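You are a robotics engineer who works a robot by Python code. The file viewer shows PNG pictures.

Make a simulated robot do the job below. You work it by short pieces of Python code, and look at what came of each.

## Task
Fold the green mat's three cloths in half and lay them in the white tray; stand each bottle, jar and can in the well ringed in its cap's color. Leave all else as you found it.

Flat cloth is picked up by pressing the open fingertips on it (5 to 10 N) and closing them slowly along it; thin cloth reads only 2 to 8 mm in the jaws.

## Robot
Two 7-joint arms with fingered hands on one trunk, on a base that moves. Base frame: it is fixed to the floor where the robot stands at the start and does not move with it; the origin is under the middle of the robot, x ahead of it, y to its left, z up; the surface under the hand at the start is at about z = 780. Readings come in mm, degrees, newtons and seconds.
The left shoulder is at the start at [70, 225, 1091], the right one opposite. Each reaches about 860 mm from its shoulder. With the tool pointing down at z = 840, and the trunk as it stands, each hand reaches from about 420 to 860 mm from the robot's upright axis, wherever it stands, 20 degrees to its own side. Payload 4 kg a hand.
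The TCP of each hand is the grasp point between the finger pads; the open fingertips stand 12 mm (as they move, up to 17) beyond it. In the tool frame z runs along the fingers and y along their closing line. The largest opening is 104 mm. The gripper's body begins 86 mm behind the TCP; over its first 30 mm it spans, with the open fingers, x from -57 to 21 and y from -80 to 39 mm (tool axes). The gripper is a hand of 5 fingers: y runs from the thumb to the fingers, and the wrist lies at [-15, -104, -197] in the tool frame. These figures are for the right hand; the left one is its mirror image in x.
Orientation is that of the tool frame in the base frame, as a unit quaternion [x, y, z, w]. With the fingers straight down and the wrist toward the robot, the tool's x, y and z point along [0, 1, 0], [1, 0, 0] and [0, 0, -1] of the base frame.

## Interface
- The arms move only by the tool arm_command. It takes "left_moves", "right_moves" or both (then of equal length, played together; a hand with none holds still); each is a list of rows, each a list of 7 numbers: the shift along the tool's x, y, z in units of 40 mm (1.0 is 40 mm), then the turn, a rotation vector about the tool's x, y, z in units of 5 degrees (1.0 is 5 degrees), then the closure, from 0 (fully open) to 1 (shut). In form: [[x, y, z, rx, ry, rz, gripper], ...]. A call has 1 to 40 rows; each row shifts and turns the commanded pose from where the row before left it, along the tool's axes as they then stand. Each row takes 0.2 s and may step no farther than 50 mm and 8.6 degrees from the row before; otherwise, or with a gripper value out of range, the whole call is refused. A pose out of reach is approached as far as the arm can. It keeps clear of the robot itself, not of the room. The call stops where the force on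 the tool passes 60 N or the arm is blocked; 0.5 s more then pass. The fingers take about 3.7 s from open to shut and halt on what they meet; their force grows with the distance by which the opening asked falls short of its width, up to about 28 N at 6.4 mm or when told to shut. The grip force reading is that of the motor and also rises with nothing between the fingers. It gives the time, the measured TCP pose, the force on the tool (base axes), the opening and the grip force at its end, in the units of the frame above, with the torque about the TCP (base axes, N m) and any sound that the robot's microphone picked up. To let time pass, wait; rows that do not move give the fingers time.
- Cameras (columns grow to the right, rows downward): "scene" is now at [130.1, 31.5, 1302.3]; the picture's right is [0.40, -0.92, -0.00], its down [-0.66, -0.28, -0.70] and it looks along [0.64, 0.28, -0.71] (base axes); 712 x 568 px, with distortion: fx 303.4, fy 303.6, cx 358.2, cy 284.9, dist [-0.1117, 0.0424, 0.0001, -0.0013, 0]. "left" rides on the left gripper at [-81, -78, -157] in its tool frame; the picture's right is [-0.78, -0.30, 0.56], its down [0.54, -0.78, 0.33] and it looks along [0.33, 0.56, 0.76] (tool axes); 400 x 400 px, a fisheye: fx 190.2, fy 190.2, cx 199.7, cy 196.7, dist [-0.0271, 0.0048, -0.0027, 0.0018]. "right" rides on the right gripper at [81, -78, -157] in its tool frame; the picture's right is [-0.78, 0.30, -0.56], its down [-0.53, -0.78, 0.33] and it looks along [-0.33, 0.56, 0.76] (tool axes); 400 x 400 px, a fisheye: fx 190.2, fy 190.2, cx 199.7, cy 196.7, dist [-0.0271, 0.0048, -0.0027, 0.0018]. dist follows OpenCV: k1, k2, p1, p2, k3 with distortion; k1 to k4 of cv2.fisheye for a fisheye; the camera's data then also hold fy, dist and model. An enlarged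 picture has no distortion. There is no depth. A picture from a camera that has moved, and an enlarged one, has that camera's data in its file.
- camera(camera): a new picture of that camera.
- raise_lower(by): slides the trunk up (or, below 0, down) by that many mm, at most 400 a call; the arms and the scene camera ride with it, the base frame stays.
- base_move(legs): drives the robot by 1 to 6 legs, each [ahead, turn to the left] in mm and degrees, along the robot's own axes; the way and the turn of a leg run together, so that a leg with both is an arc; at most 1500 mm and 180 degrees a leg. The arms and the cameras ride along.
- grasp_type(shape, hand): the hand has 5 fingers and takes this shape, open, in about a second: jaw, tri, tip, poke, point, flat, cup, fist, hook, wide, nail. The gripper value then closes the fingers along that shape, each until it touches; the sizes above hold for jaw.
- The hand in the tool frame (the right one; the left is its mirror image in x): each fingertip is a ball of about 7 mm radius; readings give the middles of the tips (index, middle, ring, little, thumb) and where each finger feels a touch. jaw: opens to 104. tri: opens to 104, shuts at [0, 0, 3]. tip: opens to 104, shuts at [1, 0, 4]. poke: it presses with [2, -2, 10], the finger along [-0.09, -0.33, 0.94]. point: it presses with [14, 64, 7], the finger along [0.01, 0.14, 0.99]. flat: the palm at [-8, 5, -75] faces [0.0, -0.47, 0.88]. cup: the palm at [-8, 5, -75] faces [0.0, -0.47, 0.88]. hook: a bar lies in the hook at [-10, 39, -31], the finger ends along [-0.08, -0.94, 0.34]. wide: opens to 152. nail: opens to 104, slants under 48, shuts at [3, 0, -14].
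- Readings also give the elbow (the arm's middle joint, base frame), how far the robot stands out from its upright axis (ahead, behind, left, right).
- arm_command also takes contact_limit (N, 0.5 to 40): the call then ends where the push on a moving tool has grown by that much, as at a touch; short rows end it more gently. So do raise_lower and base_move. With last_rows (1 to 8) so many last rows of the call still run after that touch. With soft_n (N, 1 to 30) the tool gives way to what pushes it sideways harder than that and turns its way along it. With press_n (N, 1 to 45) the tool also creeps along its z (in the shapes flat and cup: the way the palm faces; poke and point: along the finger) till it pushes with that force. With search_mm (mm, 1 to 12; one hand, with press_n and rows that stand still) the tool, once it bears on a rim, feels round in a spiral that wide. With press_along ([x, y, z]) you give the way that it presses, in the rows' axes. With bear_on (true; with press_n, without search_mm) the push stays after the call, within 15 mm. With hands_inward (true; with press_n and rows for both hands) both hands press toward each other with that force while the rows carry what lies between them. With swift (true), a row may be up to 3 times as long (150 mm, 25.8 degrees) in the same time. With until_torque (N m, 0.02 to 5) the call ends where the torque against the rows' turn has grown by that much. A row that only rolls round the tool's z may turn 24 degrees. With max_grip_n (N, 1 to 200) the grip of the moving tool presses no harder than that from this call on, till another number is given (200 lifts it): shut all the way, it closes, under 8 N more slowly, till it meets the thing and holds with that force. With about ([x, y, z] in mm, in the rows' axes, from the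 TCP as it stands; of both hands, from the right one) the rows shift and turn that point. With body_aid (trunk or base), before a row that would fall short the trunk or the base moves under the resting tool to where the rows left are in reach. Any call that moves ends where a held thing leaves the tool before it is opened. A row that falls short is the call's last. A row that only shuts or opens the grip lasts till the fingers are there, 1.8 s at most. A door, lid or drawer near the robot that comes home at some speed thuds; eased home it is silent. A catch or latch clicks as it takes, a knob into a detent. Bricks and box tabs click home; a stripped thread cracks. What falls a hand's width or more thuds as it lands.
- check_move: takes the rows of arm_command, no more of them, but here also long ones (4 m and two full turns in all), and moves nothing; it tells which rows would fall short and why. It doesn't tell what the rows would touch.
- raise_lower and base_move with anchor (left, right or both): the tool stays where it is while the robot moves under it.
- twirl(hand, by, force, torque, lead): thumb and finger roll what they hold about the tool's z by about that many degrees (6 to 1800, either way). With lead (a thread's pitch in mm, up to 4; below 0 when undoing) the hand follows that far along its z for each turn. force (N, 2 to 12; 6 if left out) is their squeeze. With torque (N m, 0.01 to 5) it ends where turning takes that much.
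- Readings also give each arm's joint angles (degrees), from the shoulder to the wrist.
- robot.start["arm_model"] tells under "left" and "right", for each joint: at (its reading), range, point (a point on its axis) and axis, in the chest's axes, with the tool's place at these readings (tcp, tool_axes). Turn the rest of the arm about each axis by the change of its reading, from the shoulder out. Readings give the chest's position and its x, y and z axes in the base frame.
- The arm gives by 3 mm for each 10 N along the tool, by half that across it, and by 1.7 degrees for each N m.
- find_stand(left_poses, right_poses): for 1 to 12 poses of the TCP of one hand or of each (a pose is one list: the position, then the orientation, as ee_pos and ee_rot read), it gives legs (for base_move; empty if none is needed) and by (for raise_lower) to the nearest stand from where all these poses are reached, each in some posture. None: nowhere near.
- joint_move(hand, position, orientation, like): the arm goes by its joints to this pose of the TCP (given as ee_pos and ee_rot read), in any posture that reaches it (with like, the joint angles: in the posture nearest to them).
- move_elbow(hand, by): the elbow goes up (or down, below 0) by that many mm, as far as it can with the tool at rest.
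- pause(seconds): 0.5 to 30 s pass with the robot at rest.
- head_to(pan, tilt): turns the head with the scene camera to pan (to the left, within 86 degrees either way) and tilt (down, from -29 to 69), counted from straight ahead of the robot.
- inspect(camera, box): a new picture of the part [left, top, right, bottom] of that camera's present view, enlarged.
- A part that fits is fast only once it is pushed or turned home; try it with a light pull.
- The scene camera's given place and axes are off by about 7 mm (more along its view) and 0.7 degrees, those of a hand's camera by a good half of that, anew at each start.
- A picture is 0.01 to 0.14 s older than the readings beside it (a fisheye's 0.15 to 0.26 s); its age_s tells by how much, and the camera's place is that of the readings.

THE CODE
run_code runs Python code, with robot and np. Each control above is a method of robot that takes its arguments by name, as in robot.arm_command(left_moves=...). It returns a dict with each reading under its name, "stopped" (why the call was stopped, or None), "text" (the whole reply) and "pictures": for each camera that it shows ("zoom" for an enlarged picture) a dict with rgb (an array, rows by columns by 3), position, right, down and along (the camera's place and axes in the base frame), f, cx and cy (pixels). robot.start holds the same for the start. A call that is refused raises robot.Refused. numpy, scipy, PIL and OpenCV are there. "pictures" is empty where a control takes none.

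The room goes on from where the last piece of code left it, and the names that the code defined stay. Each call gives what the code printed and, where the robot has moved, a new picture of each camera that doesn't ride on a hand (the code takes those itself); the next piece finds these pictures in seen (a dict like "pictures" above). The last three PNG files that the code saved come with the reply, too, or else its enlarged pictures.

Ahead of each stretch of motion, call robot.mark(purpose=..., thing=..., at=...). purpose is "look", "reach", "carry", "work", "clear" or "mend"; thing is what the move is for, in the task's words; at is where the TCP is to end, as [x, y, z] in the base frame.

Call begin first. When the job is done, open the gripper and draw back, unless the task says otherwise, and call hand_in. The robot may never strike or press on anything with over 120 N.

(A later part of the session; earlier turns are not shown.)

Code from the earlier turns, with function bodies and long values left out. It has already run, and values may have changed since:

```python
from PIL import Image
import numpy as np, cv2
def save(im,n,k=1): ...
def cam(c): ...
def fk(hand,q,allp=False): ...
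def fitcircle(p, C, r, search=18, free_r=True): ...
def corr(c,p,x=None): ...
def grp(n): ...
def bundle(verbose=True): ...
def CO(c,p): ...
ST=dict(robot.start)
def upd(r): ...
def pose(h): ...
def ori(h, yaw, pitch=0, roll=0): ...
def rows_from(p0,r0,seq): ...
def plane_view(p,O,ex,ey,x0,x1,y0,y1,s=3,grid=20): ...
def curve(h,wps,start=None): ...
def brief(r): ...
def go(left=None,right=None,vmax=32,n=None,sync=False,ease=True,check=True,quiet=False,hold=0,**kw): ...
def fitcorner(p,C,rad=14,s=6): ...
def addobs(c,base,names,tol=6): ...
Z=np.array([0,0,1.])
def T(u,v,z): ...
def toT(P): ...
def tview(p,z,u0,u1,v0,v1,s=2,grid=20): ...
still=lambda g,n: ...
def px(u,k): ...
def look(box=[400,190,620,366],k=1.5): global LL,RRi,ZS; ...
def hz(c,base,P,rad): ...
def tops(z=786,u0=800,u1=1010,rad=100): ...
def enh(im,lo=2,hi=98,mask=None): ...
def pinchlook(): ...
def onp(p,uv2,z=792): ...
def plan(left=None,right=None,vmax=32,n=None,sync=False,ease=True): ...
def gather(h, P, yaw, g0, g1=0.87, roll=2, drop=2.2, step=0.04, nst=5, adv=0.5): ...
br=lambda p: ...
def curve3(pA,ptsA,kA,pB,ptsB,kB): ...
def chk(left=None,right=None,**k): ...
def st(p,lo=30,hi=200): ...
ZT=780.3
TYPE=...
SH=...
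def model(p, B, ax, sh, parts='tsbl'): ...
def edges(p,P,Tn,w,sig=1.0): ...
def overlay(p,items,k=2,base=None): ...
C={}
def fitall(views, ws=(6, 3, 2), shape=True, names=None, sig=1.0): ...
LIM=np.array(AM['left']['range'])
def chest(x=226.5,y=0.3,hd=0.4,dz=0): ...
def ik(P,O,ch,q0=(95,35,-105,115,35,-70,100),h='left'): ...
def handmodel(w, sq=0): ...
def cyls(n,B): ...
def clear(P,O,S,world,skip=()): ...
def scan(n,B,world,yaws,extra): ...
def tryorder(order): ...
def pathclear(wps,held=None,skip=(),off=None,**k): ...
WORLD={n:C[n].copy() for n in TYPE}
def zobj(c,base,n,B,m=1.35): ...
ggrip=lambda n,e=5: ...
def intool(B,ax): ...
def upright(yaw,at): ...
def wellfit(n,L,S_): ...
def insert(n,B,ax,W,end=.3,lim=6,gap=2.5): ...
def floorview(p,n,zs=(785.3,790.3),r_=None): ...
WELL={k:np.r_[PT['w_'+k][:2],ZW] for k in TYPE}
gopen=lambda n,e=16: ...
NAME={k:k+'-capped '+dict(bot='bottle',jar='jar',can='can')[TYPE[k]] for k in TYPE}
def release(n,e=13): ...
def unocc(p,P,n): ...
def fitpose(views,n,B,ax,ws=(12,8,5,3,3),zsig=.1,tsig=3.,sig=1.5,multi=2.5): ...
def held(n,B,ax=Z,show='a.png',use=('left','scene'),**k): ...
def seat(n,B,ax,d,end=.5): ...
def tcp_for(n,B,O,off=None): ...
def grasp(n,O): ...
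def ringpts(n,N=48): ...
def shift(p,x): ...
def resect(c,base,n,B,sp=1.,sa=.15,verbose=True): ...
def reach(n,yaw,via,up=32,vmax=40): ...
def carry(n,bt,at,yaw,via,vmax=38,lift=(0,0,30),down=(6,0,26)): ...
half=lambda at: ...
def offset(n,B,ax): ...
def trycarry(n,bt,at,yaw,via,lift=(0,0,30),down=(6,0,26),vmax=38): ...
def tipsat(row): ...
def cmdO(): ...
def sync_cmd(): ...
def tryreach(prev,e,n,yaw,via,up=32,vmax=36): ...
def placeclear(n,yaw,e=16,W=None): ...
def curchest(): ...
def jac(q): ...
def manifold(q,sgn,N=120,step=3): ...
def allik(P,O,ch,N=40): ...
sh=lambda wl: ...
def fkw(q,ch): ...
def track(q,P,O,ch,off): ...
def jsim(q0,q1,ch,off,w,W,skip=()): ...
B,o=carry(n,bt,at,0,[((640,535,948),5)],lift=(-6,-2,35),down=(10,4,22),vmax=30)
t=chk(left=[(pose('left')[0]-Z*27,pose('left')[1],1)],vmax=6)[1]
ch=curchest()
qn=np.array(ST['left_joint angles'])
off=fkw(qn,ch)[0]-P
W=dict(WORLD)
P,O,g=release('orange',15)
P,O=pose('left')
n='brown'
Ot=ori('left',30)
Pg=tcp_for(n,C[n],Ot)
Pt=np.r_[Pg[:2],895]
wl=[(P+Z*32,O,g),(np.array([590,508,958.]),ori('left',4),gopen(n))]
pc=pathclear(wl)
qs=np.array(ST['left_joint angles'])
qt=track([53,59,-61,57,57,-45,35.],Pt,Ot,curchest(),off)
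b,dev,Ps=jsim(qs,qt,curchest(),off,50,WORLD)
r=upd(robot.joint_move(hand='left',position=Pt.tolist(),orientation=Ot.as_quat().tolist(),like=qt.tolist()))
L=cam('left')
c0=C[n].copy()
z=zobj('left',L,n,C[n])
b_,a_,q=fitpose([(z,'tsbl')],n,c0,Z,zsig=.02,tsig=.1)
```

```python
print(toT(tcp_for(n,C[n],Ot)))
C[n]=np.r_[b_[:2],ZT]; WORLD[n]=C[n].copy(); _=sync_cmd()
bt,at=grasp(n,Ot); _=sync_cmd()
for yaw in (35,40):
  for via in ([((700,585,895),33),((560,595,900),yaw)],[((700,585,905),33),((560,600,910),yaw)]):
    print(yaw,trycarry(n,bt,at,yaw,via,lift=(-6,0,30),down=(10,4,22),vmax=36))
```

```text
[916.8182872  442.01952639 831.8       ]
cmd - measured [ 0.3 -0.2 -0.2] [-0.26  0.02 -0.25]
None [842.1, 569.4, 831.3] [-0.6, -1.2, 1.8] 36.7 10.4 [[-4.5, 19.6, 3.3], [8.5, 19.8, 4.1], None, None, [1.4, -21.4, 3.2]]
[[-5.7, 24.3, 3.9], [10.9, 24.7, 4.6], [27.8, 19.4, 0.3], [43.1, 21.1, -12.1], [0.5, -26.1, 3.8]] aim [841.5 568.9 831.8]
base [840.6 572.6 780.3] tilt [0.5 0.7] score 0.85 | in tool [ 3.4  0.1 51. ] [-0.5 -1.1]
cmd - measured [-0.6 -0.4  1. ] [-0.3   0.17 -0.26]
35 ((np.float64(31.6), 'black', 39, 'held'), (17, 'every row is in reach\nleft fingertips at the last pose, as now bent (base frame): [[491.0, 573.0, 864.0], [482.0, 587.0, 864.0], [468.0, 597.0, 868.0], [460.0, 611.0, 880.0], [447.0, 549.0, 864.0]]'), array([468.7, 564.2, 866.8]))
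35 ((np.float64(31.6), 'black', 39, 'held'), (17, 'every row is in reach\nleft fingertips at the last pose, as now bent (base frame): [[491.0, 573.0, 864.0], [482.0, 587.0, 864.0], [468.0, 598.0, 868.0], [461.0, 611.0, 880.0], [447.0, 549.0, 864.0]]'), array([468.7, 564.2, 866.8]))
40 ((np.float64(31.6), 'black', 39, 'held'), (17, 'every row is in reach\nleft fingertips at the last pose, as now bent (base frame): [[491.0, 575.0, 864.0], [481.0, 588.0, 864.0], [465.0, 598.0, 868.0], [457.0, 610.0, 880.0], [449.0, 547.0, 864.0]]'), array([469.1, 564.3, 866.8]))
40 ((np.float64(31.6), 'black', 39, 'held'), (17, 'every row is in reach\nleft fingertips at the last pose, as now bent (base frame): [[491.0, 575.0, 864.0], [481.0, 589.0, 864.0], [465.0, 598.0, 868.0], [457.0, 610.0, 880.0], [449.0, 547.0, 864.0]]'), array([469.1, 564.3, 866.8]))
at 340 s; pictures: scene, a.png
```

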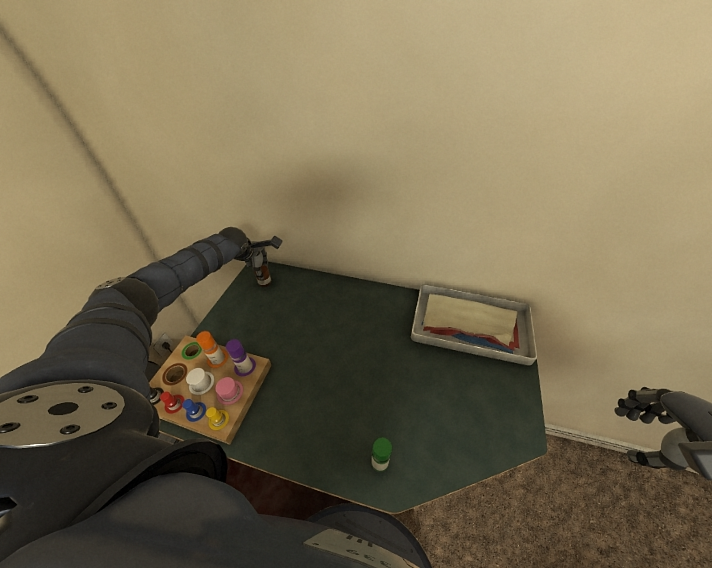

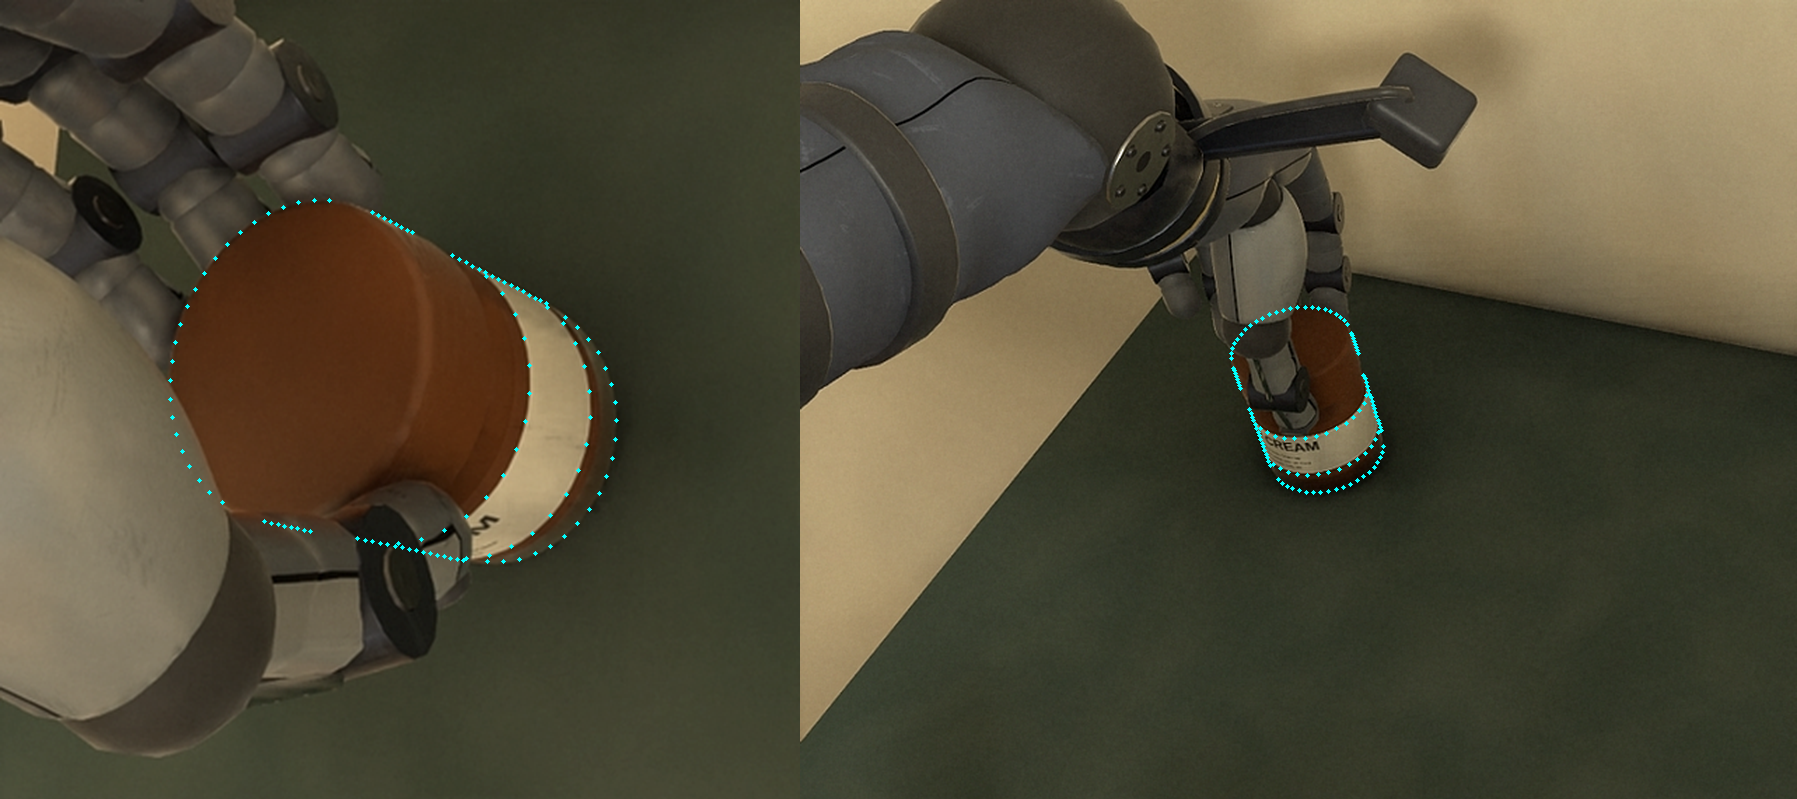

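```python
B,o=carry(n,bt,at,35,[((700,588,900),33),((560,600,906),35)],lift=(-6,0,30),down=(10,4,22),vmax=34)
```

```text
clear (np.float64(31.6), 'black', 39, 'held')
t 345.0 stopped: None
  left [468.2, 564.3, 867.0] F [0.0, -0.2, -0.8] w 36.4 gf 10.0 q [55, 114, -112, 116, -2, -24, 112] elbow [196.0, 535.0, 1307.0]
  right [629.7, -300.4, 1011.0] F [-0.4, -0.7, 0.3] w 45.6 gf 0.0 q [76, 91, -88, 143, -133, 54, -117] elbow [310.0, -555.0, 1244.0]
  | left_mean force: [0.62, 0.25, -0.65]
  | left_touch: [[-3.4, 20.2, 4.1], [9.4, 19.8, 4.5], -, -, [0.5, -20.6, 3.3]]
  | right_mean force: [-0.29, -0.54, 0.38]
  | left joints allow a turn about the tool's z of: [330.0, -110.0]
[[-5.7, 24.3, 3.9], [10.9, 24.7, 4.6], [27.8, 19.4, 0.3], [43.1, 21.1, -12.1], [0.5, -26.1, 3.8]]
well left [0.18 0.36] 30.55 0.63
well scene [-0.2   0.07] 30.6 0.73
left off [-0.67 -0.44  5.75] tilt [-0.6  0.5] 0.83
scene off [-0.15  0.67  5.73] tilt [-0.6  0.4] 0.66
combined offset, lift in hand [-0.64 -0.89  1.25]
at 345 s; pictures: scene, a.png
```

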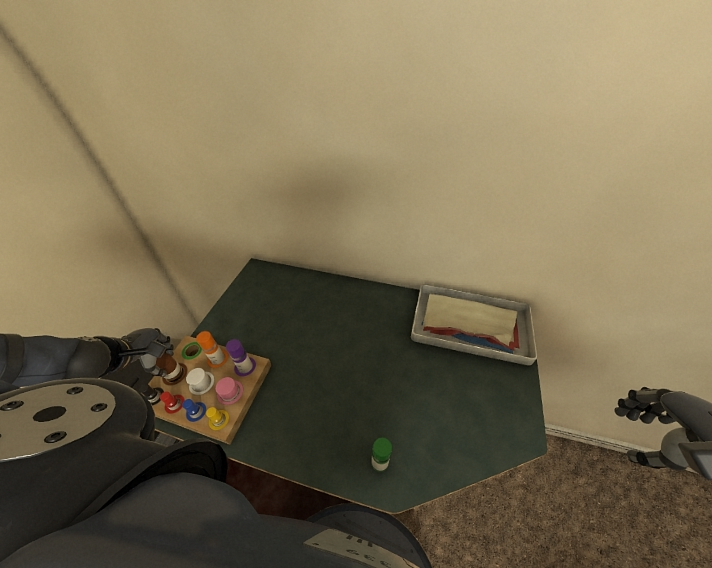

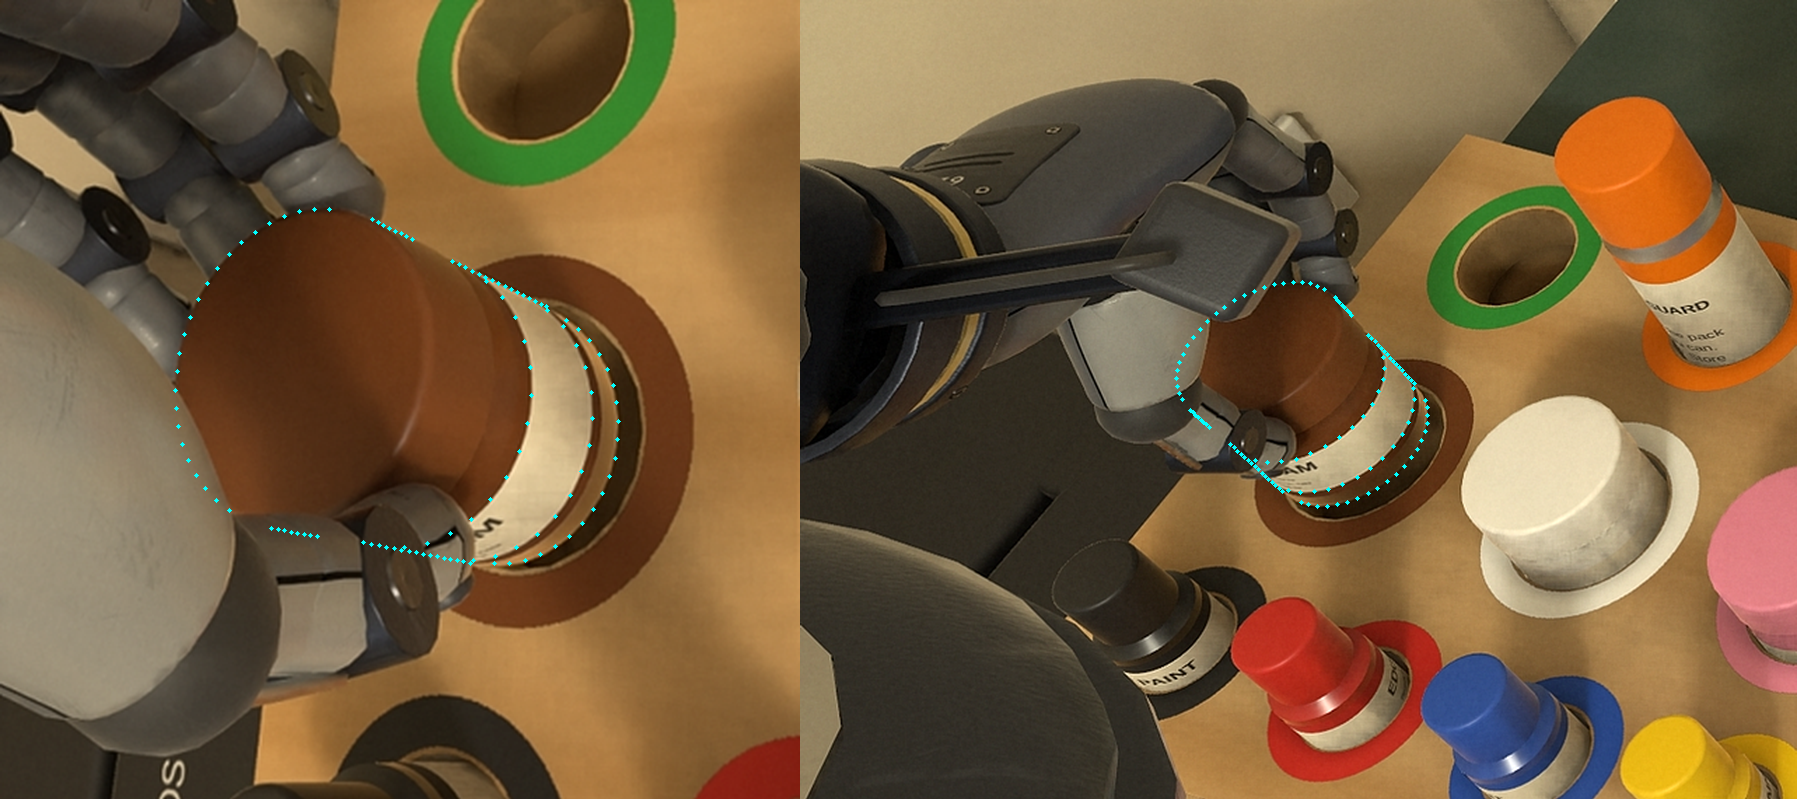

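```python
t=chk(left=[(pose('left')[0]-Z*27,pose('left')[1],1)],vmax=6)[1]; assert t.startswith('every'),t
d=o['d'].copy(); d[:2]=[-0.6,-0.6]
r=seat(n,B,o['left'][1],d)
```

```text
t 346.9 stopped: None
  left [469.6, 564.9, 839.5] F [-0.2, 0.2, -0.5] w 36.4 gf 9.7 q [58, 109, -118, 114, -8, -27, 117] elbow [210.0, 542.0, 1287.0]
  right [629.8, -300.3, 1011.0] F [-0.3, -0.5, 0.3] w 45.6 gf 0.0 q [76, 91, -88, 143, -133, 54, -117] elbow [310.0, -555.0, 1244.0]
  | left_touch: [[-3.5, 20.2, 4.0], [9.0, 19.6, 4.9], -, -, [2.0, -20.2, 2.8]]
  | left joints allow a turn about the tool's z of: [320.0, -110.0]
base z now 788.6
at 347 s; pictures: scene, b.png
```

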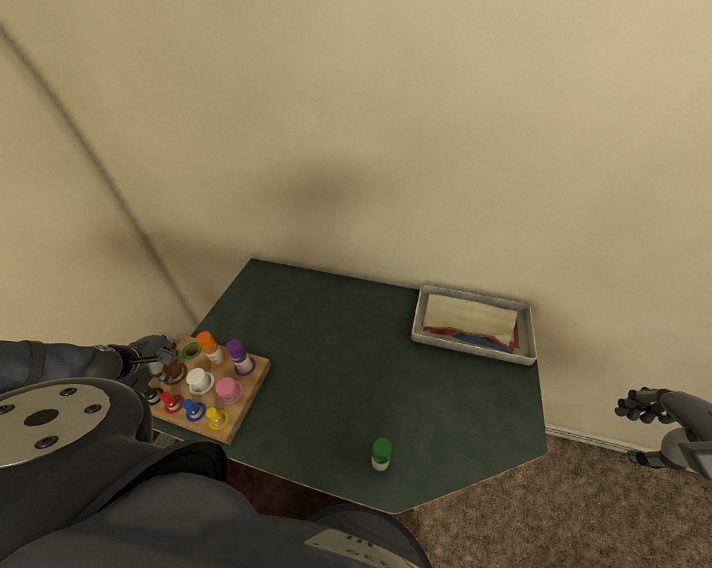

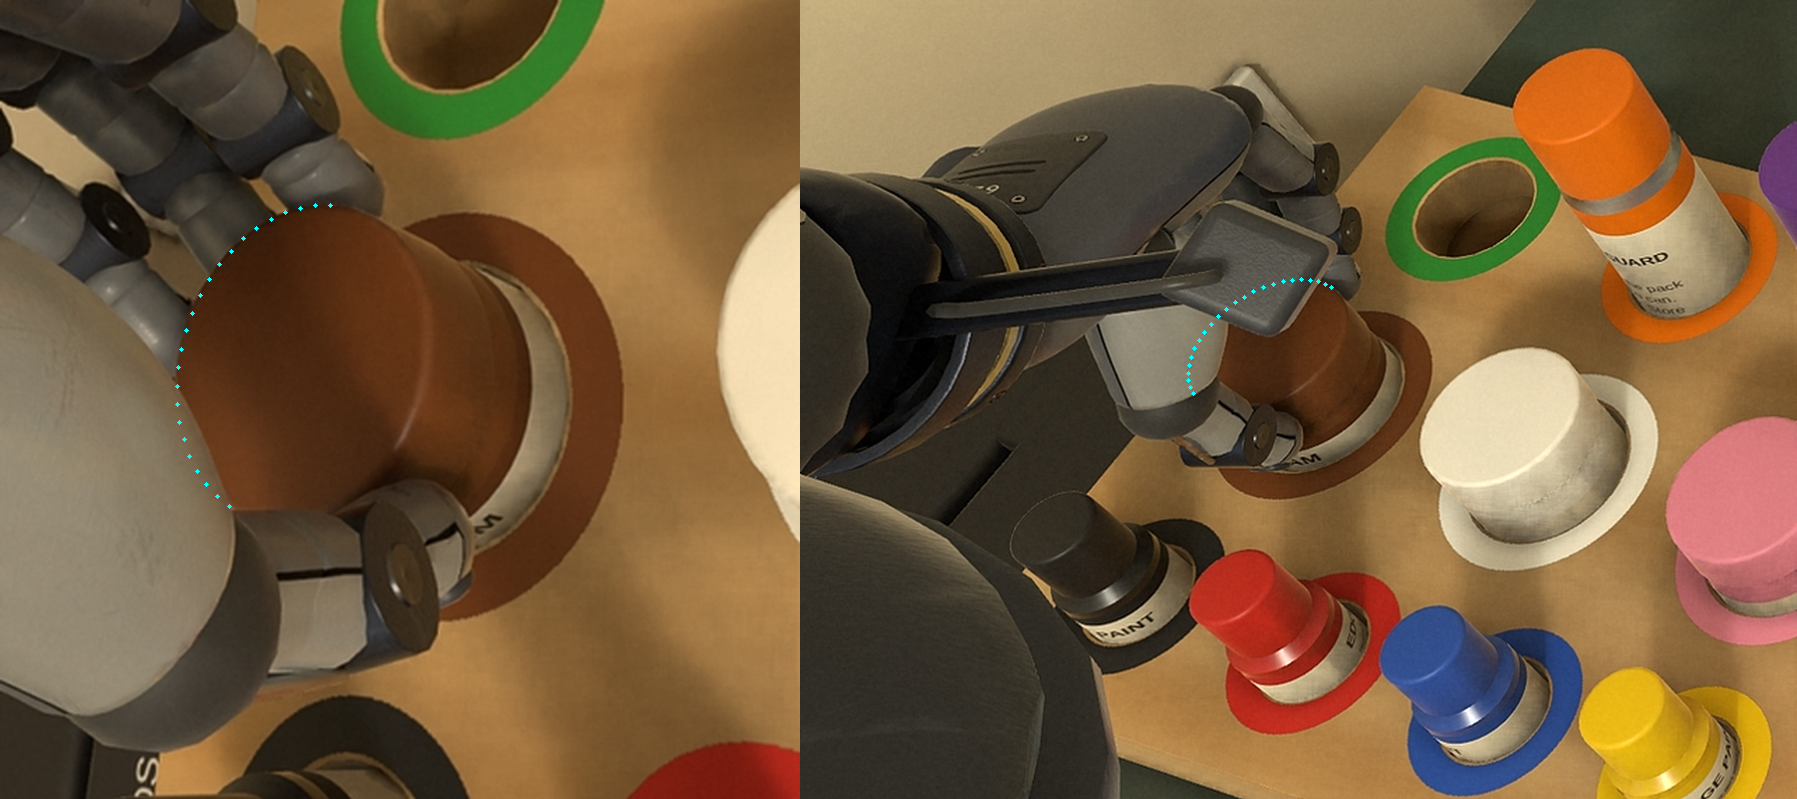

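```python
ch0=curchest(); print(ch0[0]); qn=np.array(ST['left_joint angles']); P,O=pose('left'); off=fkw(qn,ch0)[0]-P
for back in (0,100,150,200):
    ch=(ch0[0]-[back,0,0],ch0[1]); print('back',back)
    for yaw in (-60,-40,-20,0):
        Og=ori('left',yaw); Pg=tcp_for('green',C['green'],Og); s=allik(Pg+Z*30,Og,ch,10)
        print('  pick',yaw,[(q.round(0).astype(int).tolist(),round(m),(ch[0]+ch[1]@fk('left',q,True)[2][3]).round().astype(int).tolist()) for q,m in s[:3]])
    for yaw in (-10,20):
        Og=ori('left',yaw); Pg=tcp_for('green',WELL['green'],Og); s=allik(Pg,Og,ch,10)
        print('  place',yaw,[(q.round(0).astype(int).tolist(),round(m)) for q,m in s[:3]])
W=dict(WORLD); W['brown']=WELL['brown']
print([(y,round(placeclear('green',y,15,W)[0])) for y in range(-40,51,10)])
```

```text
[ 226.2  -21.3 1248.4]
back 0
  pick -60 []
  pick -40 []
  pick -20 []
  pick 0 []
  place -10 [([16, 109, -74, 97, 19, 19, 69], 38), ([-27, 39, 53, 97, 72, -77, -43], 38), ([-13, 114, -58, 97, -127, -26, -137], 33)]
  place 20 [([49, 110, -96, 109, 39, -13, 64], 35), ([-24, 30, 53, 109, 48, -75, -12], 35), ([58, 111, -102, 109, -133, 15, -126], 31)]
back 100
  pick -60 [([77, 47, -105, 130, -136, 45, -141], 14, [426, 436, 1193]), ([50, 47, -75, 130, 47, -59, 21], 14, [380, 438, 1101]), ([25, 37, -47, 130, 45, -75, 4], 14, [322, 395, 1008])]
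  pick -40 [([51, 44, -80, 134, 30, -70, 50], 10, [391, 425, 1096]), ([39, 41, -67, 134, 30, -75, 41], 10, [362, 415, 1053])]
  pick -20 [([76, 36, -108, 136, -155, 78, -89], 8, [463, 387, 1177]), ([75, 36, -107, 136, 25, -78, 91], 8, [461, 387, 1174]), ([61, 38, -93, 136, 23, -83, 79], 8, [431, 397, 1117])]
  pick 0 [([92, 21, -123, 134, -145, 85, -54], 10, [510, 308, 1249]), ([0, 2, -39, 134, -20, -102, 29], 10, [213, 209, 918]), ([-2, -1, -37, 134, 157, 100, -154], 7, [201, 193, 918])]
  place -10 [([-17, 52, 32, 87, 74, -66, -35], 49), ([-3, 99, -41, 87, -26, 19, 115], 48), ([-14, 102, -33, 87, -11, 18, 104], 45)]
  place 20 [([16, 99, -56, 98, 55, -19, 55], 46), ([-9, 104, -37, 98, 45, -13, 72], 43), ([10, 100, -51, 98, -126, 18, -122], 38)]
back 150
  pick -60 [([86, 43, -113, 121, -127, 36, -145], 23, [397, 419, 1228]), ([60, 46, -82, 121, 55, -53, 18], 23, [358, 430, 1131]), ([40, 40, -58, 121, 52, -66, 6], 23, [321, 409, 1056])]
  pick -40 [([70, 43, -96, 126, -143, 58, -125], 18, [382, 420, 1163]), ([63, 43, -88, 126, 37, -61, 50], 18, [370, 421, 1137]), ([15, 17, -31, 126, 25, -89, 5], 18, [242, 300, 946])]
  pick -20 [([61, 38, -88, 128, 27, -78, 73], 16, [383, 397, 1121]), ([27, 27, -51, 128, 17, -90, 42], 16, [292, 347, 988]), ([85, 34, -114, 128, -149, 67, -88], 15, [426, 379, 1220])]
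  pick 0 [([88, 26, -116, 126, -145, 81, -66], 18, [449, 335, 1230]), ([74, 30, -102, 126, 30, -89, 102], 18, [428, 357, 1166]), ([8, 2, -35, 126, -14, -100, 30], 15, [208, 209, 924])]
  place -10 [([-7, 61, 15, 79, 80, -59, -33], 56), ([45, 88, -73, 79, -58, 29, 139], 33), ([86, 18, 116, 79, 125, 81, 62], 31)]
  place 20 [([16, 90, -46, 91, 64, -28, 41], 53), ([-10, 55, 18, 91, 50, -60, 12], 53), ([28, 90, -57, 91, -116, 28, -139], 33)]
back 200
  pick -60 [([66, 43, -86, 111, 63, -48, 11], 33, [330, 417, 1150]), ([51, 40, -67, 111, 60, -59, 4], 33, [306, 407, 1092]), ([94, 38, -120, 111, -116, 27, -152], 20, [366, 395, 1260])]
  pick -40 [([79, 40, -103, 116, 44, -49, 53], 28, [353, 407, 1196]), ([55, 40, -74, 116, 42, -62, 36], 28, [315, 406, 1103]), ([28, 26, -41, 116, 34, -80, 13], 28, [252, 341, 991])]
  pick -20 [([62, 37, -84, 119, 32, -73, 66], 25, [339, 390, 1121]), ([77, 36, -101, 119, -146, 66, -103], 18, [364, 387, 1184])]
  pick 0 [([72, 30, -97, 118, 32, -84, 94], 26, [375, 358, 1159]), ([84, 28, -110, 118, -143, 77, -77], 21, [393, 346, 1214]), ([44, 26, -65, 118, 17, -95, 69], 20, [310, 340, 1036])]
  place -10 [([13, 67, -12, 69, 88, -51, -32], 64), ([11, 63, -3, 69, 82, -56, -33], 59), ([63, 80, -89, 69, -59, 33, 140], 32)]
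  place 20 [([10, 41, 20, 82, 36, -70, -1], 45), ([86, 8, 115, 82, 132, 60, 90], 31), ([63, 82, -88, 82, -112, 31, -144], 28)]
[(-40, 23), (-30, 29), (-20, 35), (-10, 42), (0, 42), (10, 42), (20, 43), (30, 44), (40, 39), (50, 32)]
at 347 s; pictures: none, as the robot has not moved
```

```python
chb=(ch0[0]-[200,0,0],ch0[1])
for yaw in (-40,-30):
  Ot=ori('left',yaw); Pg=tcp_for('green',C['green'],Ot)
  for zs,zt in ((920,945),(940,950)):
    qs=track(qn,np.array([470,562,zs*1.]),ori('left',25),ch0,off); Pt=np.r_[Pg[:2],zt]
    q,e,m=ik(Pt+off,Ot,chb,(55,40,-74,116,42,-62,36)); fam=manifold(q,1)+manifold(q,-1)
    fam=[f for f in fam if np.min(np.minimum(f[0]-LIM[:,0],LIM[:,1]-f[0]))>20 and f[0][1]<80]; fam.sort(key=lambda f:np.linalg.norm(f[0]-qs))
    print(yaw,zs,zt,qs.round(0))
    for f in fam[:32:8]:
        b,dev,Ps=jsim(qs,f[0],chb,off,45,W); print('  ',f[0].round(0),'elbow',f[1].round(0),b,dev,'z',Ps[:,2].min().round(),Ps[:,2].max().round(),Ps[[10,20,30,36]].round().astype(int).tolist())
print(ST.get('stands out'),[k for k in ST])
```

```text
-40 920 945 [ 42. 121. -97. 119.   3. -12. 104.]
   [  84.   41. -104.  118.   47.  -50.   53.] elbow [ 554.  409. 1218.] (np.float64(2.5), 'blue', np.float64(0.30000000000000004)) 104 z 866.0 945.0 [[383, 451, 873], [470, 311, 870], [511, 166, 901], [510, 86, 927]]
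   [  90.   39. -111.  118.   47.  -46.   58.] elbow [ 561.  402. 1245.] (np.float64(0.3), 'blue', np.float64(0.30000000000000004)) 100 z 865.0 945.0 [[383, 442, 870], [470, 298, 870], [510, 155, 904], [509, 80, 929]]
   [  96.   37. -119.  118.   46.  -42.   64.] elbow [ 567.  392. 1271.] (np.float64(-1.7), 'blue', np.float64(0.30000000000000004)) 97 z 863.0 945.0 [[383, 433, 868], [470, 283, 871], [507, 142, 907], [507, 74, 931]]
   [ 63.  41. -80. 118.  46. -61.  40.] elbow [ 529.  412. 1138.] (np.float64(3.6), 'yellow', np.float64(0.4)) 114 z 869.0 945.0 [[387, 467, 878], [474, 336, 870], [514, 185, 894], [512, 95, 922]]
-40 940 950 [ 38. 124. -93. 120.   6. -10. 103.]
   [  81.   42. -100.  119.   48.  -52.   51.] elbow [ 551.  412. 1209.] (np.float64(12.6), 'blue', np.float64(0.325)) 106 z 874.0 950.0 [[379, 456, 885], [466, 317, 877], [510, 169, 905], [510, 87, 932]]
   [  88.   40. -108.  119.   48.  -48.   56.] elbow [ 558.  406. 1236.] (np.float64(9.7), 'blue', np.float64(0.325)) 103 z 873.0 950.0 [[378, 448, 883], [466, 305, 877], [508, 159, 908], [509, 82, 933]]
   [  94.   38. -115.  119.   47.  -44.   61.] elbow [ 564.  397. 1263.] (np.float64(6.7), 'yellow', np.float64(0.35000000000000003)) 99 z 872.0 950.0 [[379, 439, 880], [466, 290, 877], [506, 146, 911], [507, 76, 935]]
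   [ 61.  41. -76. 119.  47. -64.  38.] elbow [ 526.  411. 1129.] (np.float64(10.6), 'yellow', np.float64(0.42500000000000004)) 116 z 876.0 950.0 [[384, 469, 890], [470, 339, 876], [512, 187, 898], [512, 96, 926]]
-30 920 945 [ 42. 121. -97. 119.   3. -12. 104.]
   [  80.   40. -100.  120.   42.  -59.   65.] elbow [ 557.  403. 1202.] (np.float64(2.5), 'blue', np.float64(0.30000000000000004)) 107 z 866.0 945.0 [[385, 453, 873], [472, 314, 869], [513, 168, 900], [511, 86, 926]]
   [ 73.  40. -92. 120.  41. -63.  60.] elbow [ 548.  405. 1174.] (np.float64(5.0), 'blue', np.float64(0.30000000000000004)) 110 z 867.0 945.0 [[386, 459, 875], [473, 324, 869], [514, 175, 897], [512, 90, 925]]
   [ 66.  40. -84. 120.  40. -66.  55.] elbow [ 539.  405. 1147.] (np.float64(2.9), 'yellow', np.float64(0.4)) 113 z 868.0 945.0 [[387, 463, 876], [474, 330, 869], [515, 181, 895], [513, 93, 923]]
   [  99.   34. -122.  120.   41.  -47.   81.] elbow [ 577.  375. 1286.] (np.float64(-4.7), 'blue', np.float64(0.275)) 96 z 862.0 945.0 [[386, 426, 866], [473, 271, 871], [507, 131, 908], [506, 69, 931]]
-30 940 950 [ 38. 124. -93. 120.   6. -10. 103.]
   [ 78.  40. -97. 120.  42. -61.  63.] elbow [ 554.  405. 1193.] (np.float64(12.5), 'blue', np.float64(0.325)) 109 z 874.0 950.0 [[380, 458, 885], [468, 320, 875], [511, 171, 903], [511, 88, 930]]
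   [ 71.  40. -89. 120.  41. -65.  58.] elbow [ 545.  406. 1166.] (np.float64(12.7), 'yellow', np.float64(0.4)) 112 z 874.0 950.0 [[382, 463, 887], [469, 328, 875], [512, 178, 901], [512, 91, 929]]
   [ 64.  40. -81. 120.  40. -68.  53.] elbow [ 536.  404. 1138.] (np.float64(11.1), 'yellow', np.float64(0.4)) 115 z 874.0 950.0 [[384, 467, 888], [470, 334, 875], [513, 183, 899], [512, 94, 927]]
   [ 59.  39. -75. 120.  39. -71.  50.] elbow [ 528.  401. 1117.] (np.float64(9.6), 'yellow', np.float64(0.42500000000000004)) 117 z 874.0 950.0 [[386, 468, 889], [472, 336, 875], [513, 185, 897], [512, 95, 926]]
[470.0, 270.0, 630.0, 640.0] ['stopped', 'text', 'time', 'left_ee_pos', 'left_ee_rot', 'left_force', 'left_wrist_torque', 'left_width', 'left_gripper_force', 'left_shape', 'left_fingertips', 'left_joint angles', 'left_elbow', 'right_ee_pos', 'right_ee_rot', 'right_force', 'right_wrist_torque', 'right_width', 'right_gripper_force', 'right_shape', 'right_fingertips', 'right_joint angles', 'right_elbow', 'trunk travel left (down, up)', 'robot x, y, heading', 'stands out', 'chest position', 'chest axes', 'head pan, tilt', 'pictures', 'arm_model', "left joints allow a turn about the tool's z of", "right joints allow a turn about the tool's z of", 'left_mean force', 'right_mean force', 'stopped in row 3 (left hand)', 'stopped in row 1 (left hand)', 'stopped in row 1 (right hand)', 'stopped in row 10 (right hand)', 'left_touch', 'stopped in row 8 (left hand)']
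at 347 s; pictures: none, as the robot has not moved
```

```python
res=[]
for yaw in (-40,-20):
  Ot=ori('left',yaw); Pg=tcp_for('green',C['green'],Ot); Pt=np.r_[Pg[:2],945]
  q,e,m=ik(Pt+off,Ot,chb,(55,40,-74,116,42,-62,36)); fam=manifold(q,1)+manifold(q,-1)
  fam=[f[0] for f in fam if np.min(np.minimum(f[0]-LIM[:,0],LIM[:,1]-f[0]))>20 and f[0][1]<80]; fam.sort(key=lambda f:f[0])
  for S0,ys in (([470,562,960],25),([470,562,990],25),([520,540,970],10),([560,500,970],0),([600,450,970],-10),([520,540,990],10)):
    qs=track(qn,np.array(S0,float),ori('left',ys),ch0,off)
    for f in fam[::8]:
        b,dev,Ps=jsim(qs,f,chb,off,45,W); res.append((b[0],b[1],dev,round(Ps[:,2].min()),yaw,S0,ys,qs.round().astype(int).tolist(),f.round().astype(int).tolist()))
for S0 in ([470,562,960],[470,562,990],[520,540,970],[560,500,970],[600,450,970],[520,540,990]):
    for x in sorted([x for x in res if x[5]==S0],key=lambda x:-x[0])[:3]: print(x)
```

```text
(np.float64(19.0), 'yellow', 111, 878, -40, [470, 562, 960], 25, [35, 127, -89, 122, 9, -9, 102], [72, 42, -90, 118, 47, -57, 45])
(np.float64(15.9), 'yellow', 116, 873, -20, [470, 562, 960], 25, [35, 127, -89, 122, 9, -9, 102], [69, 38, -88, 121, 36, -73, 69])
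(np.float64(15.5), 'yellow', 117, 878, -40, [470, 562, 960], 25, [35, 127, -89, 122, 9, -9, 102], [60, 41, -76, 118, 46, -63, 38])
(np.float64(25.9), 'green', 115, 884, -40, [470, 562, 990], 25, [30, 132, -84, 123, 13, -6, 102], [72, 42, -90, 118, 47, -57, 45])
(np.float64(23.1), 'yellow', 121, 883, -40, [470, 562, 990], 25, [30, 132, -84, 123, 13, -6, 102], [60, 41, -76, 118, 46, -63, 38])
(np.float64(23.0), 'blue', 121, 878, -20, [470, 562, 990], 25, [30, 132, -84, 123, 13, -6, 102], [69, 38, -88, 121, 36, -73, 69])
(np.float64(25.6), 'yellow', 96, 884, -40, [520, 540, 970], 10, [24, 124, -76, 118, 11, -1, 96], [85, 41, -106, 118, 47, -49, 55])
(np.float64(24.9), 'yellow', 89, 884, -40, [520, 540, 970], 10, [24, 124, -76, 118, 11, -1, 96], [98, 37, -120, 118, 45, -41, 66])
(np.float64(21.7), 'yellow', 102, 878, -20, [520, 540, 970], 10, [24, 124, -76, 118, 11, -1, 96], [83, 36, -103, 121, 39, -66, 79])
(np.float64(26.7), 'green', 90, 888, -40, [560, 500, 970], 0, [14, 121, -63, 119, 16, 0, 88], [72, 42, -90, 118, 47, -57, 45])
(np.float64(26.4), 'green', 84, 890, -40, [560, 500, 970], 0, [14, 121, -63, 119, 16, 0, 88], [85, 41, -106, 118, 47, -49, 55])
(np.float64(25.2), 'green', 90, 881, -20, [560, 500, 970], 0, [14, 121, -63, 119, 16, 0, 88], [83, 36, -103, 121, 39, -66, 79])
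(np.float64(24.7), 'green', 78, 891, -40, [600, 450, 970], -10, [0, 121, -46, 120, 26, 0, 77], [72, 42, -90, 118, 47, -57, 45])
(np.float64(24.6), 'green', 72, 894, -40, [600, 450, 970], -10, [0, 121, -46, 120, 26, 0, 77], [85, 41, -106, 118, 47, -49, 55])
(np.float64(24.3), 'green', 91, 877, -20, [600, 450, 970], -10, [0, 121, -46, 120, 26, 0, 77], [57, 36, -75, 121, 33, -78, 60])
(np.float64(27.7), 'green', 100, 890, -40, [520, 540, 990], 10, [22, 127, -74, 119, 12, 2, 96], [85, 41, -106, 118, 47, -49, 55])
(np.float64(27.4), 'yellow', 106, 882, -20, [520, 540, 990], 10, [22, 127, -74, 119, 12, 2, 96], [83, 36, -103, 121, 39, -66, 79])
(np.float64(27.1), 'green', 107, 889, -40, [520, 540, 990], 10, [22, 127, -74, 119, 12, 2, 96], [72, 42, -90, 118, 47, -57, 45])
at 347 s; pictures: none, as the robot has not moved
```

```python
res=[]
for E,yaw in (([540,300,940],-15),([540,250,940],-20),([540,200,940],-25),([560,200,940],-25),([560,150,940],-30)):
  Ot=ori('left',yaw); Pt=np.array(E,float)
  q,e,m=ik(Pt+off,Ot,chb,(55,50,-74,110,42,-52,36)); fam=manifold(q,1)+manifold(q,-1)
  fam=[f[0] for f in fam if np.min(np.minimum(f[0]-LIM[:,0],LIM[:,1]-f[0]))>20 and f[0][1]<78]; fam.sort(key=lambda f:f[0])
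  for S0,ys in (([490,555,950],20),([500,550,965],15)):
    qs=track(qn,np.array(S0,float),ori('left',ys),ch0,off); rr=[]
    for f in fam[::6]:
        b,dev,Ps=jsim(qs,f,chb,off,45,W); rr.append((b[0],b[1],dev,round(Ps[:,2].min()),E,S0,qs.round().astype(int).tolist(),f.round().astype(int).tolist()))
    for x in sorted(rr,key=lambda x:-x[3])[:2]: print(x)
```

```text
(np.float64(38.2), 'purple', 89, 938, [540, 300, 940], [490, 555, 950], [33, 123, -87, 120, 9, -7, 99], [14, 18, 12, 112, 31, -93, -15])
(np.float64(34.8), 'purple', 79, 937, [540, 300, 940], [490, 555, 950], [33, 123, -87, 120, 9, -7, 99], [13, 23, 8, 112, 34, -91, -10])
(np.float64(35.2), 'purple', 73, 940, [540, 300, 940], [500, 550, 965], [29, 125, -82, 119, 9, -3, 98], [12, 35, 0, 112, 42, -83, 0])
(np.float64(32.1), 'purple', 71, 940, [540, 300, 940], [500, 550, 965], [29, 125, -82, 119, 9, -3, 98], [13, 41, -4, 112, 44, -79, 4])
(np.float64(24.2), 'purple', 87, 930, [540, 250, 940], [490, 555, 950], [33, 123, -87, 120, 9, -7, 99], [15, 19, 4, 114, 32, -92, -11])
(np.float64(21.4), 'purple', 84, 928, [540, 250, 940], [490, 555, 950], [33, 123, -87, 120, 9, -7, 99], [15, 24, 0, 114, 35, -89, -6])
(np.float64(31.4), 'purple', 90, 939, [540, 250, 940], [500, 550, 965], [29, 125, -82, 119, 9, -3, 98], [15, 19, 4, 114, 32, -92, -11])
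(np.float64(28.4), 'purple', 86, 937, [540, 250, 940], [500, 550, 965], [29, 125, -82, 119, 9, -3, 98], [15, 24, 0, 114, 35, -89, -6])
(np.float64(17.1), 'purple', 97, 921, [540, 200, 940], [490, 555, 950], [33, 123, -87, 120, 9, -7, 99], [16, 14, -1, 115, 29, -94, -12])
(np.float64(12.6), 'purple', 94, 918, [540, 200, 940], [490, 555, 950], [33, 123, -87, 120, 9, -7, 99], [17, 23, -7, 115, 34, -89, -5])
(np.float64(22.7), 'purple', 99, 929, [540, 200, 940], [500, 550, 965], [29, 125, -82, 119, 9, -3, 98], [16, 14, -1, 115, 29, -94, -12])
(np.float64(18.8), 'purple', 95, 926, [540, 200, 940], [500, 550, 965], [29, 125, -82, 119, 9, -3, 98], [17, 23, -7, 115, 34, -89, -5])
(np.float64(17.7), 'purple', 102, 925, [560, 200, 940], [490, 555, 950], [33, 123, -87, 120, 9, -7, 99], [19, 12, 0, 111, 27, -94, -15])
(np.float64(12.4), 'purple', 98, 921, [560, 200, 940], [490, 555, 950], [33, 123, -87, 120, 9, -7, 99], [20, 20, -7, 111, 33, -89, -7])
(np.float64(25.3), 'purple', 104, 933, [560, 200, 940], [500, 550, 965], [29, 125, -82, 119, 9, -3, 98], [19, 12, 0, 111, 27, -94, -15])
(np.float64(19.3), 'purple', 99, 929, [560, 200, 940], [500, 550, 965], [29, 125, -82, 119, 9, -3, 98], [20, 20, -7, 111, 33, -89, -7])
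(np.float64(10.0), 'purple', 113, 916, [560, 150, 940], [490, 555, 950], [33, 123, -87, 120, 9, -7, 99], [21, 7, -4, 110, 24, -95, -16])
(np.float64(4.0), 'purple', 109, 911, [560, 150, 940], [490, 555, 950], [33, 123, -87, 120, 9, -7, 99], [22, 17, -12, 110, 31, -90, -7])
(np.float64(15.9), 'purple', 115, 924, [560, 150, 940], [500, 550, 965], [29, 125, -82, 119, 9, -3, 98], [21, 7, -4, 110, 24, -95, -16])
(np.float64(10.2), 'purple', 110, 918, [560, 150, 940], [500, 550, 965], [29, 125, -82, 119, 9, -3, 98], [22, 17, -12, 110, 31, -90, -7])
at 347 s; pictures: none, as the robot has not moved
```

```python
for E,yaw in (([450,380,960],-10),([470,330,960],-15),([480,280,960],-20),([490,220,960],-25)):
  Ot=ori('left',yaw); Pt=np.array(E,float)
  q,e,m=ik(Pt+off,Ot,chb,(55,50,-74,110,42,-52,36)); fam=manifold(q,1)+manifold(q,-1)
  fam=[f[0] for f in fam if np.min(np.minimum(f[0]-LIM[:,0],LIM[:,1]-f[0]))>15 and f[0][1]<78]; fam.sort(key=lambda f:f[1])
  for S0,ys in (([490,555,965],20),):
    qs=track(qn,np.array(S0,float),ori('left',ys),ch0,off); rr=[]
    for f in fam[::9]:
        b,dev,Ps=jsim(qs,f,chb,off,45,W); print((b[0],b[1],dev,round(Ps[:,2].min()),E,f.round().astype(int).tolist(),(chb[0]+chb[1]@fk('left',f,True)[2][3]).round().astype(int).tolist()))
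```

```text
(np.float64(60.1), 'purple', 93, 956, [450, 380, 960], [2, 23, 30, 123, 41, -99, -17], [123, 348, 951])
(np.float64(50.7), 'purple', 58, 952, [450, 380, 960], [-7, 38, 25, 123, 50, -86, -5], [82, 418, 994])
(np.float64(45.9), 'purple', 49, 948, [450, 380, 960], [-16, 53, 21, 123, 57, -72, 6], [59, 478, 1063])
(np.float64(48.3), 'purple', 42, 944, [450, 380, 960], [-27, 67, 21, 123, 61, -58, 15], [56, 515, 1136])
(np.float64(50.7), 'purple', 86, 950, [470, 330, 960], [6, 21, 22, 124, 39, -100, -16], [143, 335, 948])
(np.float64(45.1), 'purple', 68, 946, [470, 330, 960], [0, 37, 15, 124, 48, -87, -3], [112, 411, 989])
(np.float64(43.7), 'purple', 60, 944, [470, 330, 960], [-5, 53, 8, 124, 54, -73, 9], [96, 475, 1056])
(np.float64(50.5), 'purple', 53, 944, [470, 330, 960], [-8, 70, 0, 124, 58, -58, 19], [99, 519, 1140])
(np.float64(42.7), 'purple', 86, 942, [480, 280, 960], [7, 20, 14, 125, 37, -99, -13], [154, 329, 947])
(np.float64(39.1), 'purple', 76, 938, [480, 280, 960], [4, 36, 6, 125, 46, -87, 0], [134, 408, 989])
(np.float64(42.7), 'purple', 69, 937, [480, 280, 960], [4, 53, -4, 125, 52, -74, 12], [128, 472, 1055])
(np.float64(49.3), 'purple', 63, 939, [480, 280, 960], [10, 68, -18, 125, 56, -61, 22], [135, 511, 1127])
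(np.float64(55.3), 'purple', 57, 940, [480, 280, 960], [24, 76, -37, 125, 56, -53, 28], [145, 525, 1176])
(np.float64(33.9), 'purple', 94, 930, [490, 220, 960], [11, 18, 4, 125, 34, -99, -10], [173, 313, 945])
(np.float64(34.2), 'purple', 87, 927, [490, 220, 960], [11, 34, -6, 125, 43, -88, 3], [166, 393, 985])
(np.float64(38.6), 'purple', 80, 926, [490, 220, 960], [15, 49, -18, 125, 49, -76, 15], [170, 456, 1045])
(np.float64(44.9), 'purple', 74, 927, [490, 220, 960], [25, 61, -34, 125, 52, -66, 24], [181, 493, 1108])
(np.float64(49.0), 'purple', 69, 927, [490, 220, 960], [38, 68, -50, 125, 53, -59, 31], [191, 507, 1151])
(np.float64(40.7), 'blue', 62, 906, [490, 220, 960], [99, 70, -120, 125, 51, -41, 49], [225, 510, 1263])
(np.float64(45.0), 'blue', 61, 910, [490, 220, 960], [91, 71, -111, 125, 52, -43, 46], [220, 512, 1248])
(np.float64(53.0), 'purple', 63, 922, [490, 220, 960], [63, 72, -79, 125, 53, -51, 38], [205, 514, 1200])
(np.float64(52.3), 'yellow', 61, 918, [490, 220, 960], [74, 72, -92, 125, 53, -48, 41], [210, 515, 1219])
at 347 s; pictures: none, as the robot has not moved
```

```python
P,O,g=release('brown',16); _=sync_cmd(); P,O=pose('left'); n='green'
wl=[(P+Z*34,O,g),(np.array([490,555,965.]),ori('left',20),gopen(n))]; pc=pathclear(wl); pc2=pathclear(wl,skip=('brown',)); print(pc,pc2); assert pc[0]>1 and pc2[0]>12
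r=go(left=wl,vmax=38); assert r['stopped'] is None
Og=ori('left',-40); Pg=tcp_for(n,C[n],Og)
robot.mark(purpose='reach',thing=NAME[n],at=Pg.tolist())
r=upd(robot.base_move(legs=[[-200,0]])); brief(r); print(ST['robot x, y, heading'],ST['chest position'])
ch=curchest(); P,O=pose('left'); qs=np.array(ST['left_joint angles']); off=fkw(qs,ch)[0]-P
Ot=ori('left',-25); Pt=np.array([490,220,960.]); qt=track([38,68,-50,125,53,-59,31.],Pt,Ot,ch,off)
b,dev,Ps=jsim(qs,qt,ch,off,45,WORLD); print(b,dev,Ps[:,2].min(),qt.round())
```

```text
released None 49.0 None
cmd - measured [-0.1 -1.  -0.7] [-0.16  0.11 -0.08]
(np.float64(3.6), 'brown', 0, 'hand') (np.float64(19.5), 'red', 0, 'hand')
t 350.1 stopped: None
  left [489.7, 554.8, 964.6] F [0.1, -0.2, -0.7] w 41.5 gf 0.0 q [32, 126, -85, 120, 16, -6, 94] elbow [203.0, 505.0, 1397.0]
  right [629.7, -300.4, 1011.0] F [0.1, -1.6, -0.7] w 45.6 gf 0.0 q [76, 91, -88, 143, -133, 54, -117] elbow [310.0, -555.0, 1244.0]
  | left joints allow a turn about the tool's z of: [360.0, -130.0]
t 352.3 stopped: None
  left [289.5, 555.4, 963.9] F [0.6, -1.4, 0.1] w 41.8 gf 0.0 q [34, 126, -86, 121, 15, -6, 94] elbow [-4.0, 503.0, 1397.0]
  right [429.6, -300.3, 1011.6] F [0.4, 0.4, -1.0] w 45.6 gf 0.0 q [76, 93, -88, 144, -133, 54, -117] elbow [102.0, -556.0, 1246.0]
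[24.3, 3.0, 0.1] [32.4, -19.4, 1249.5]
(np.float64(49.3), 'purple', np.float64(0.6000000000000001)) 67 926.395454941368 [ 38.  68. -50. 127.  52. -59.  31.]
at 352 s; pictures: scene
```

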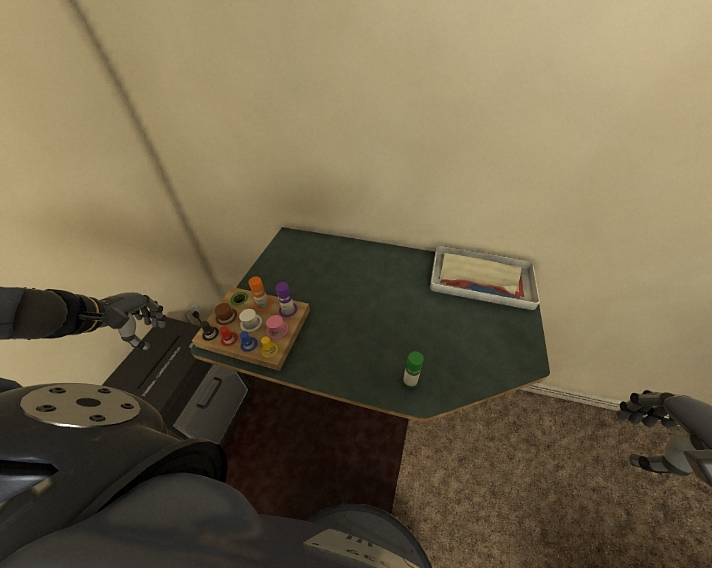

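```python
S_=cam('scene'); z=zobj('scene',S_,'green',C['green']); b_,a_,q=fitpose([(z,'tsbl')],'green',C['green'],Z,zsig=.02,tsig=.1); print('green moved by',(b_-C['green']).round(1),round(q,2))
ims=[overlay(z,[(b_,Z,SH['can'],'tsbl')],800/z['rgb'].shape[0])[:799]]
for m_ in ('purple','orange'):
    z2=zobj('scene',S_,m_,WELL[m_]); b2,a2,q2=fitpose([(z2,'ts')],m_,WELL[m_],Z,zsig=.02,tsig=.1); print(m_,(b2-WELL[m_]).round(1),round(q2,2))
ims.append(overlay(z2,[(b2,Z,SH['can'],'ts')],800/z2['rgb'].shape[0])[:799])
save(np.hstack(ims),'a.png'); bg=b_.copy()
```

```text
green moved by [-0.3  1.4  0. ] 0.92
purple [-0.2  0.9 -0. ] 0.9
orange [-0.5  1.1 -0. ] 0.89
at 352 s; pictures: a.png
```

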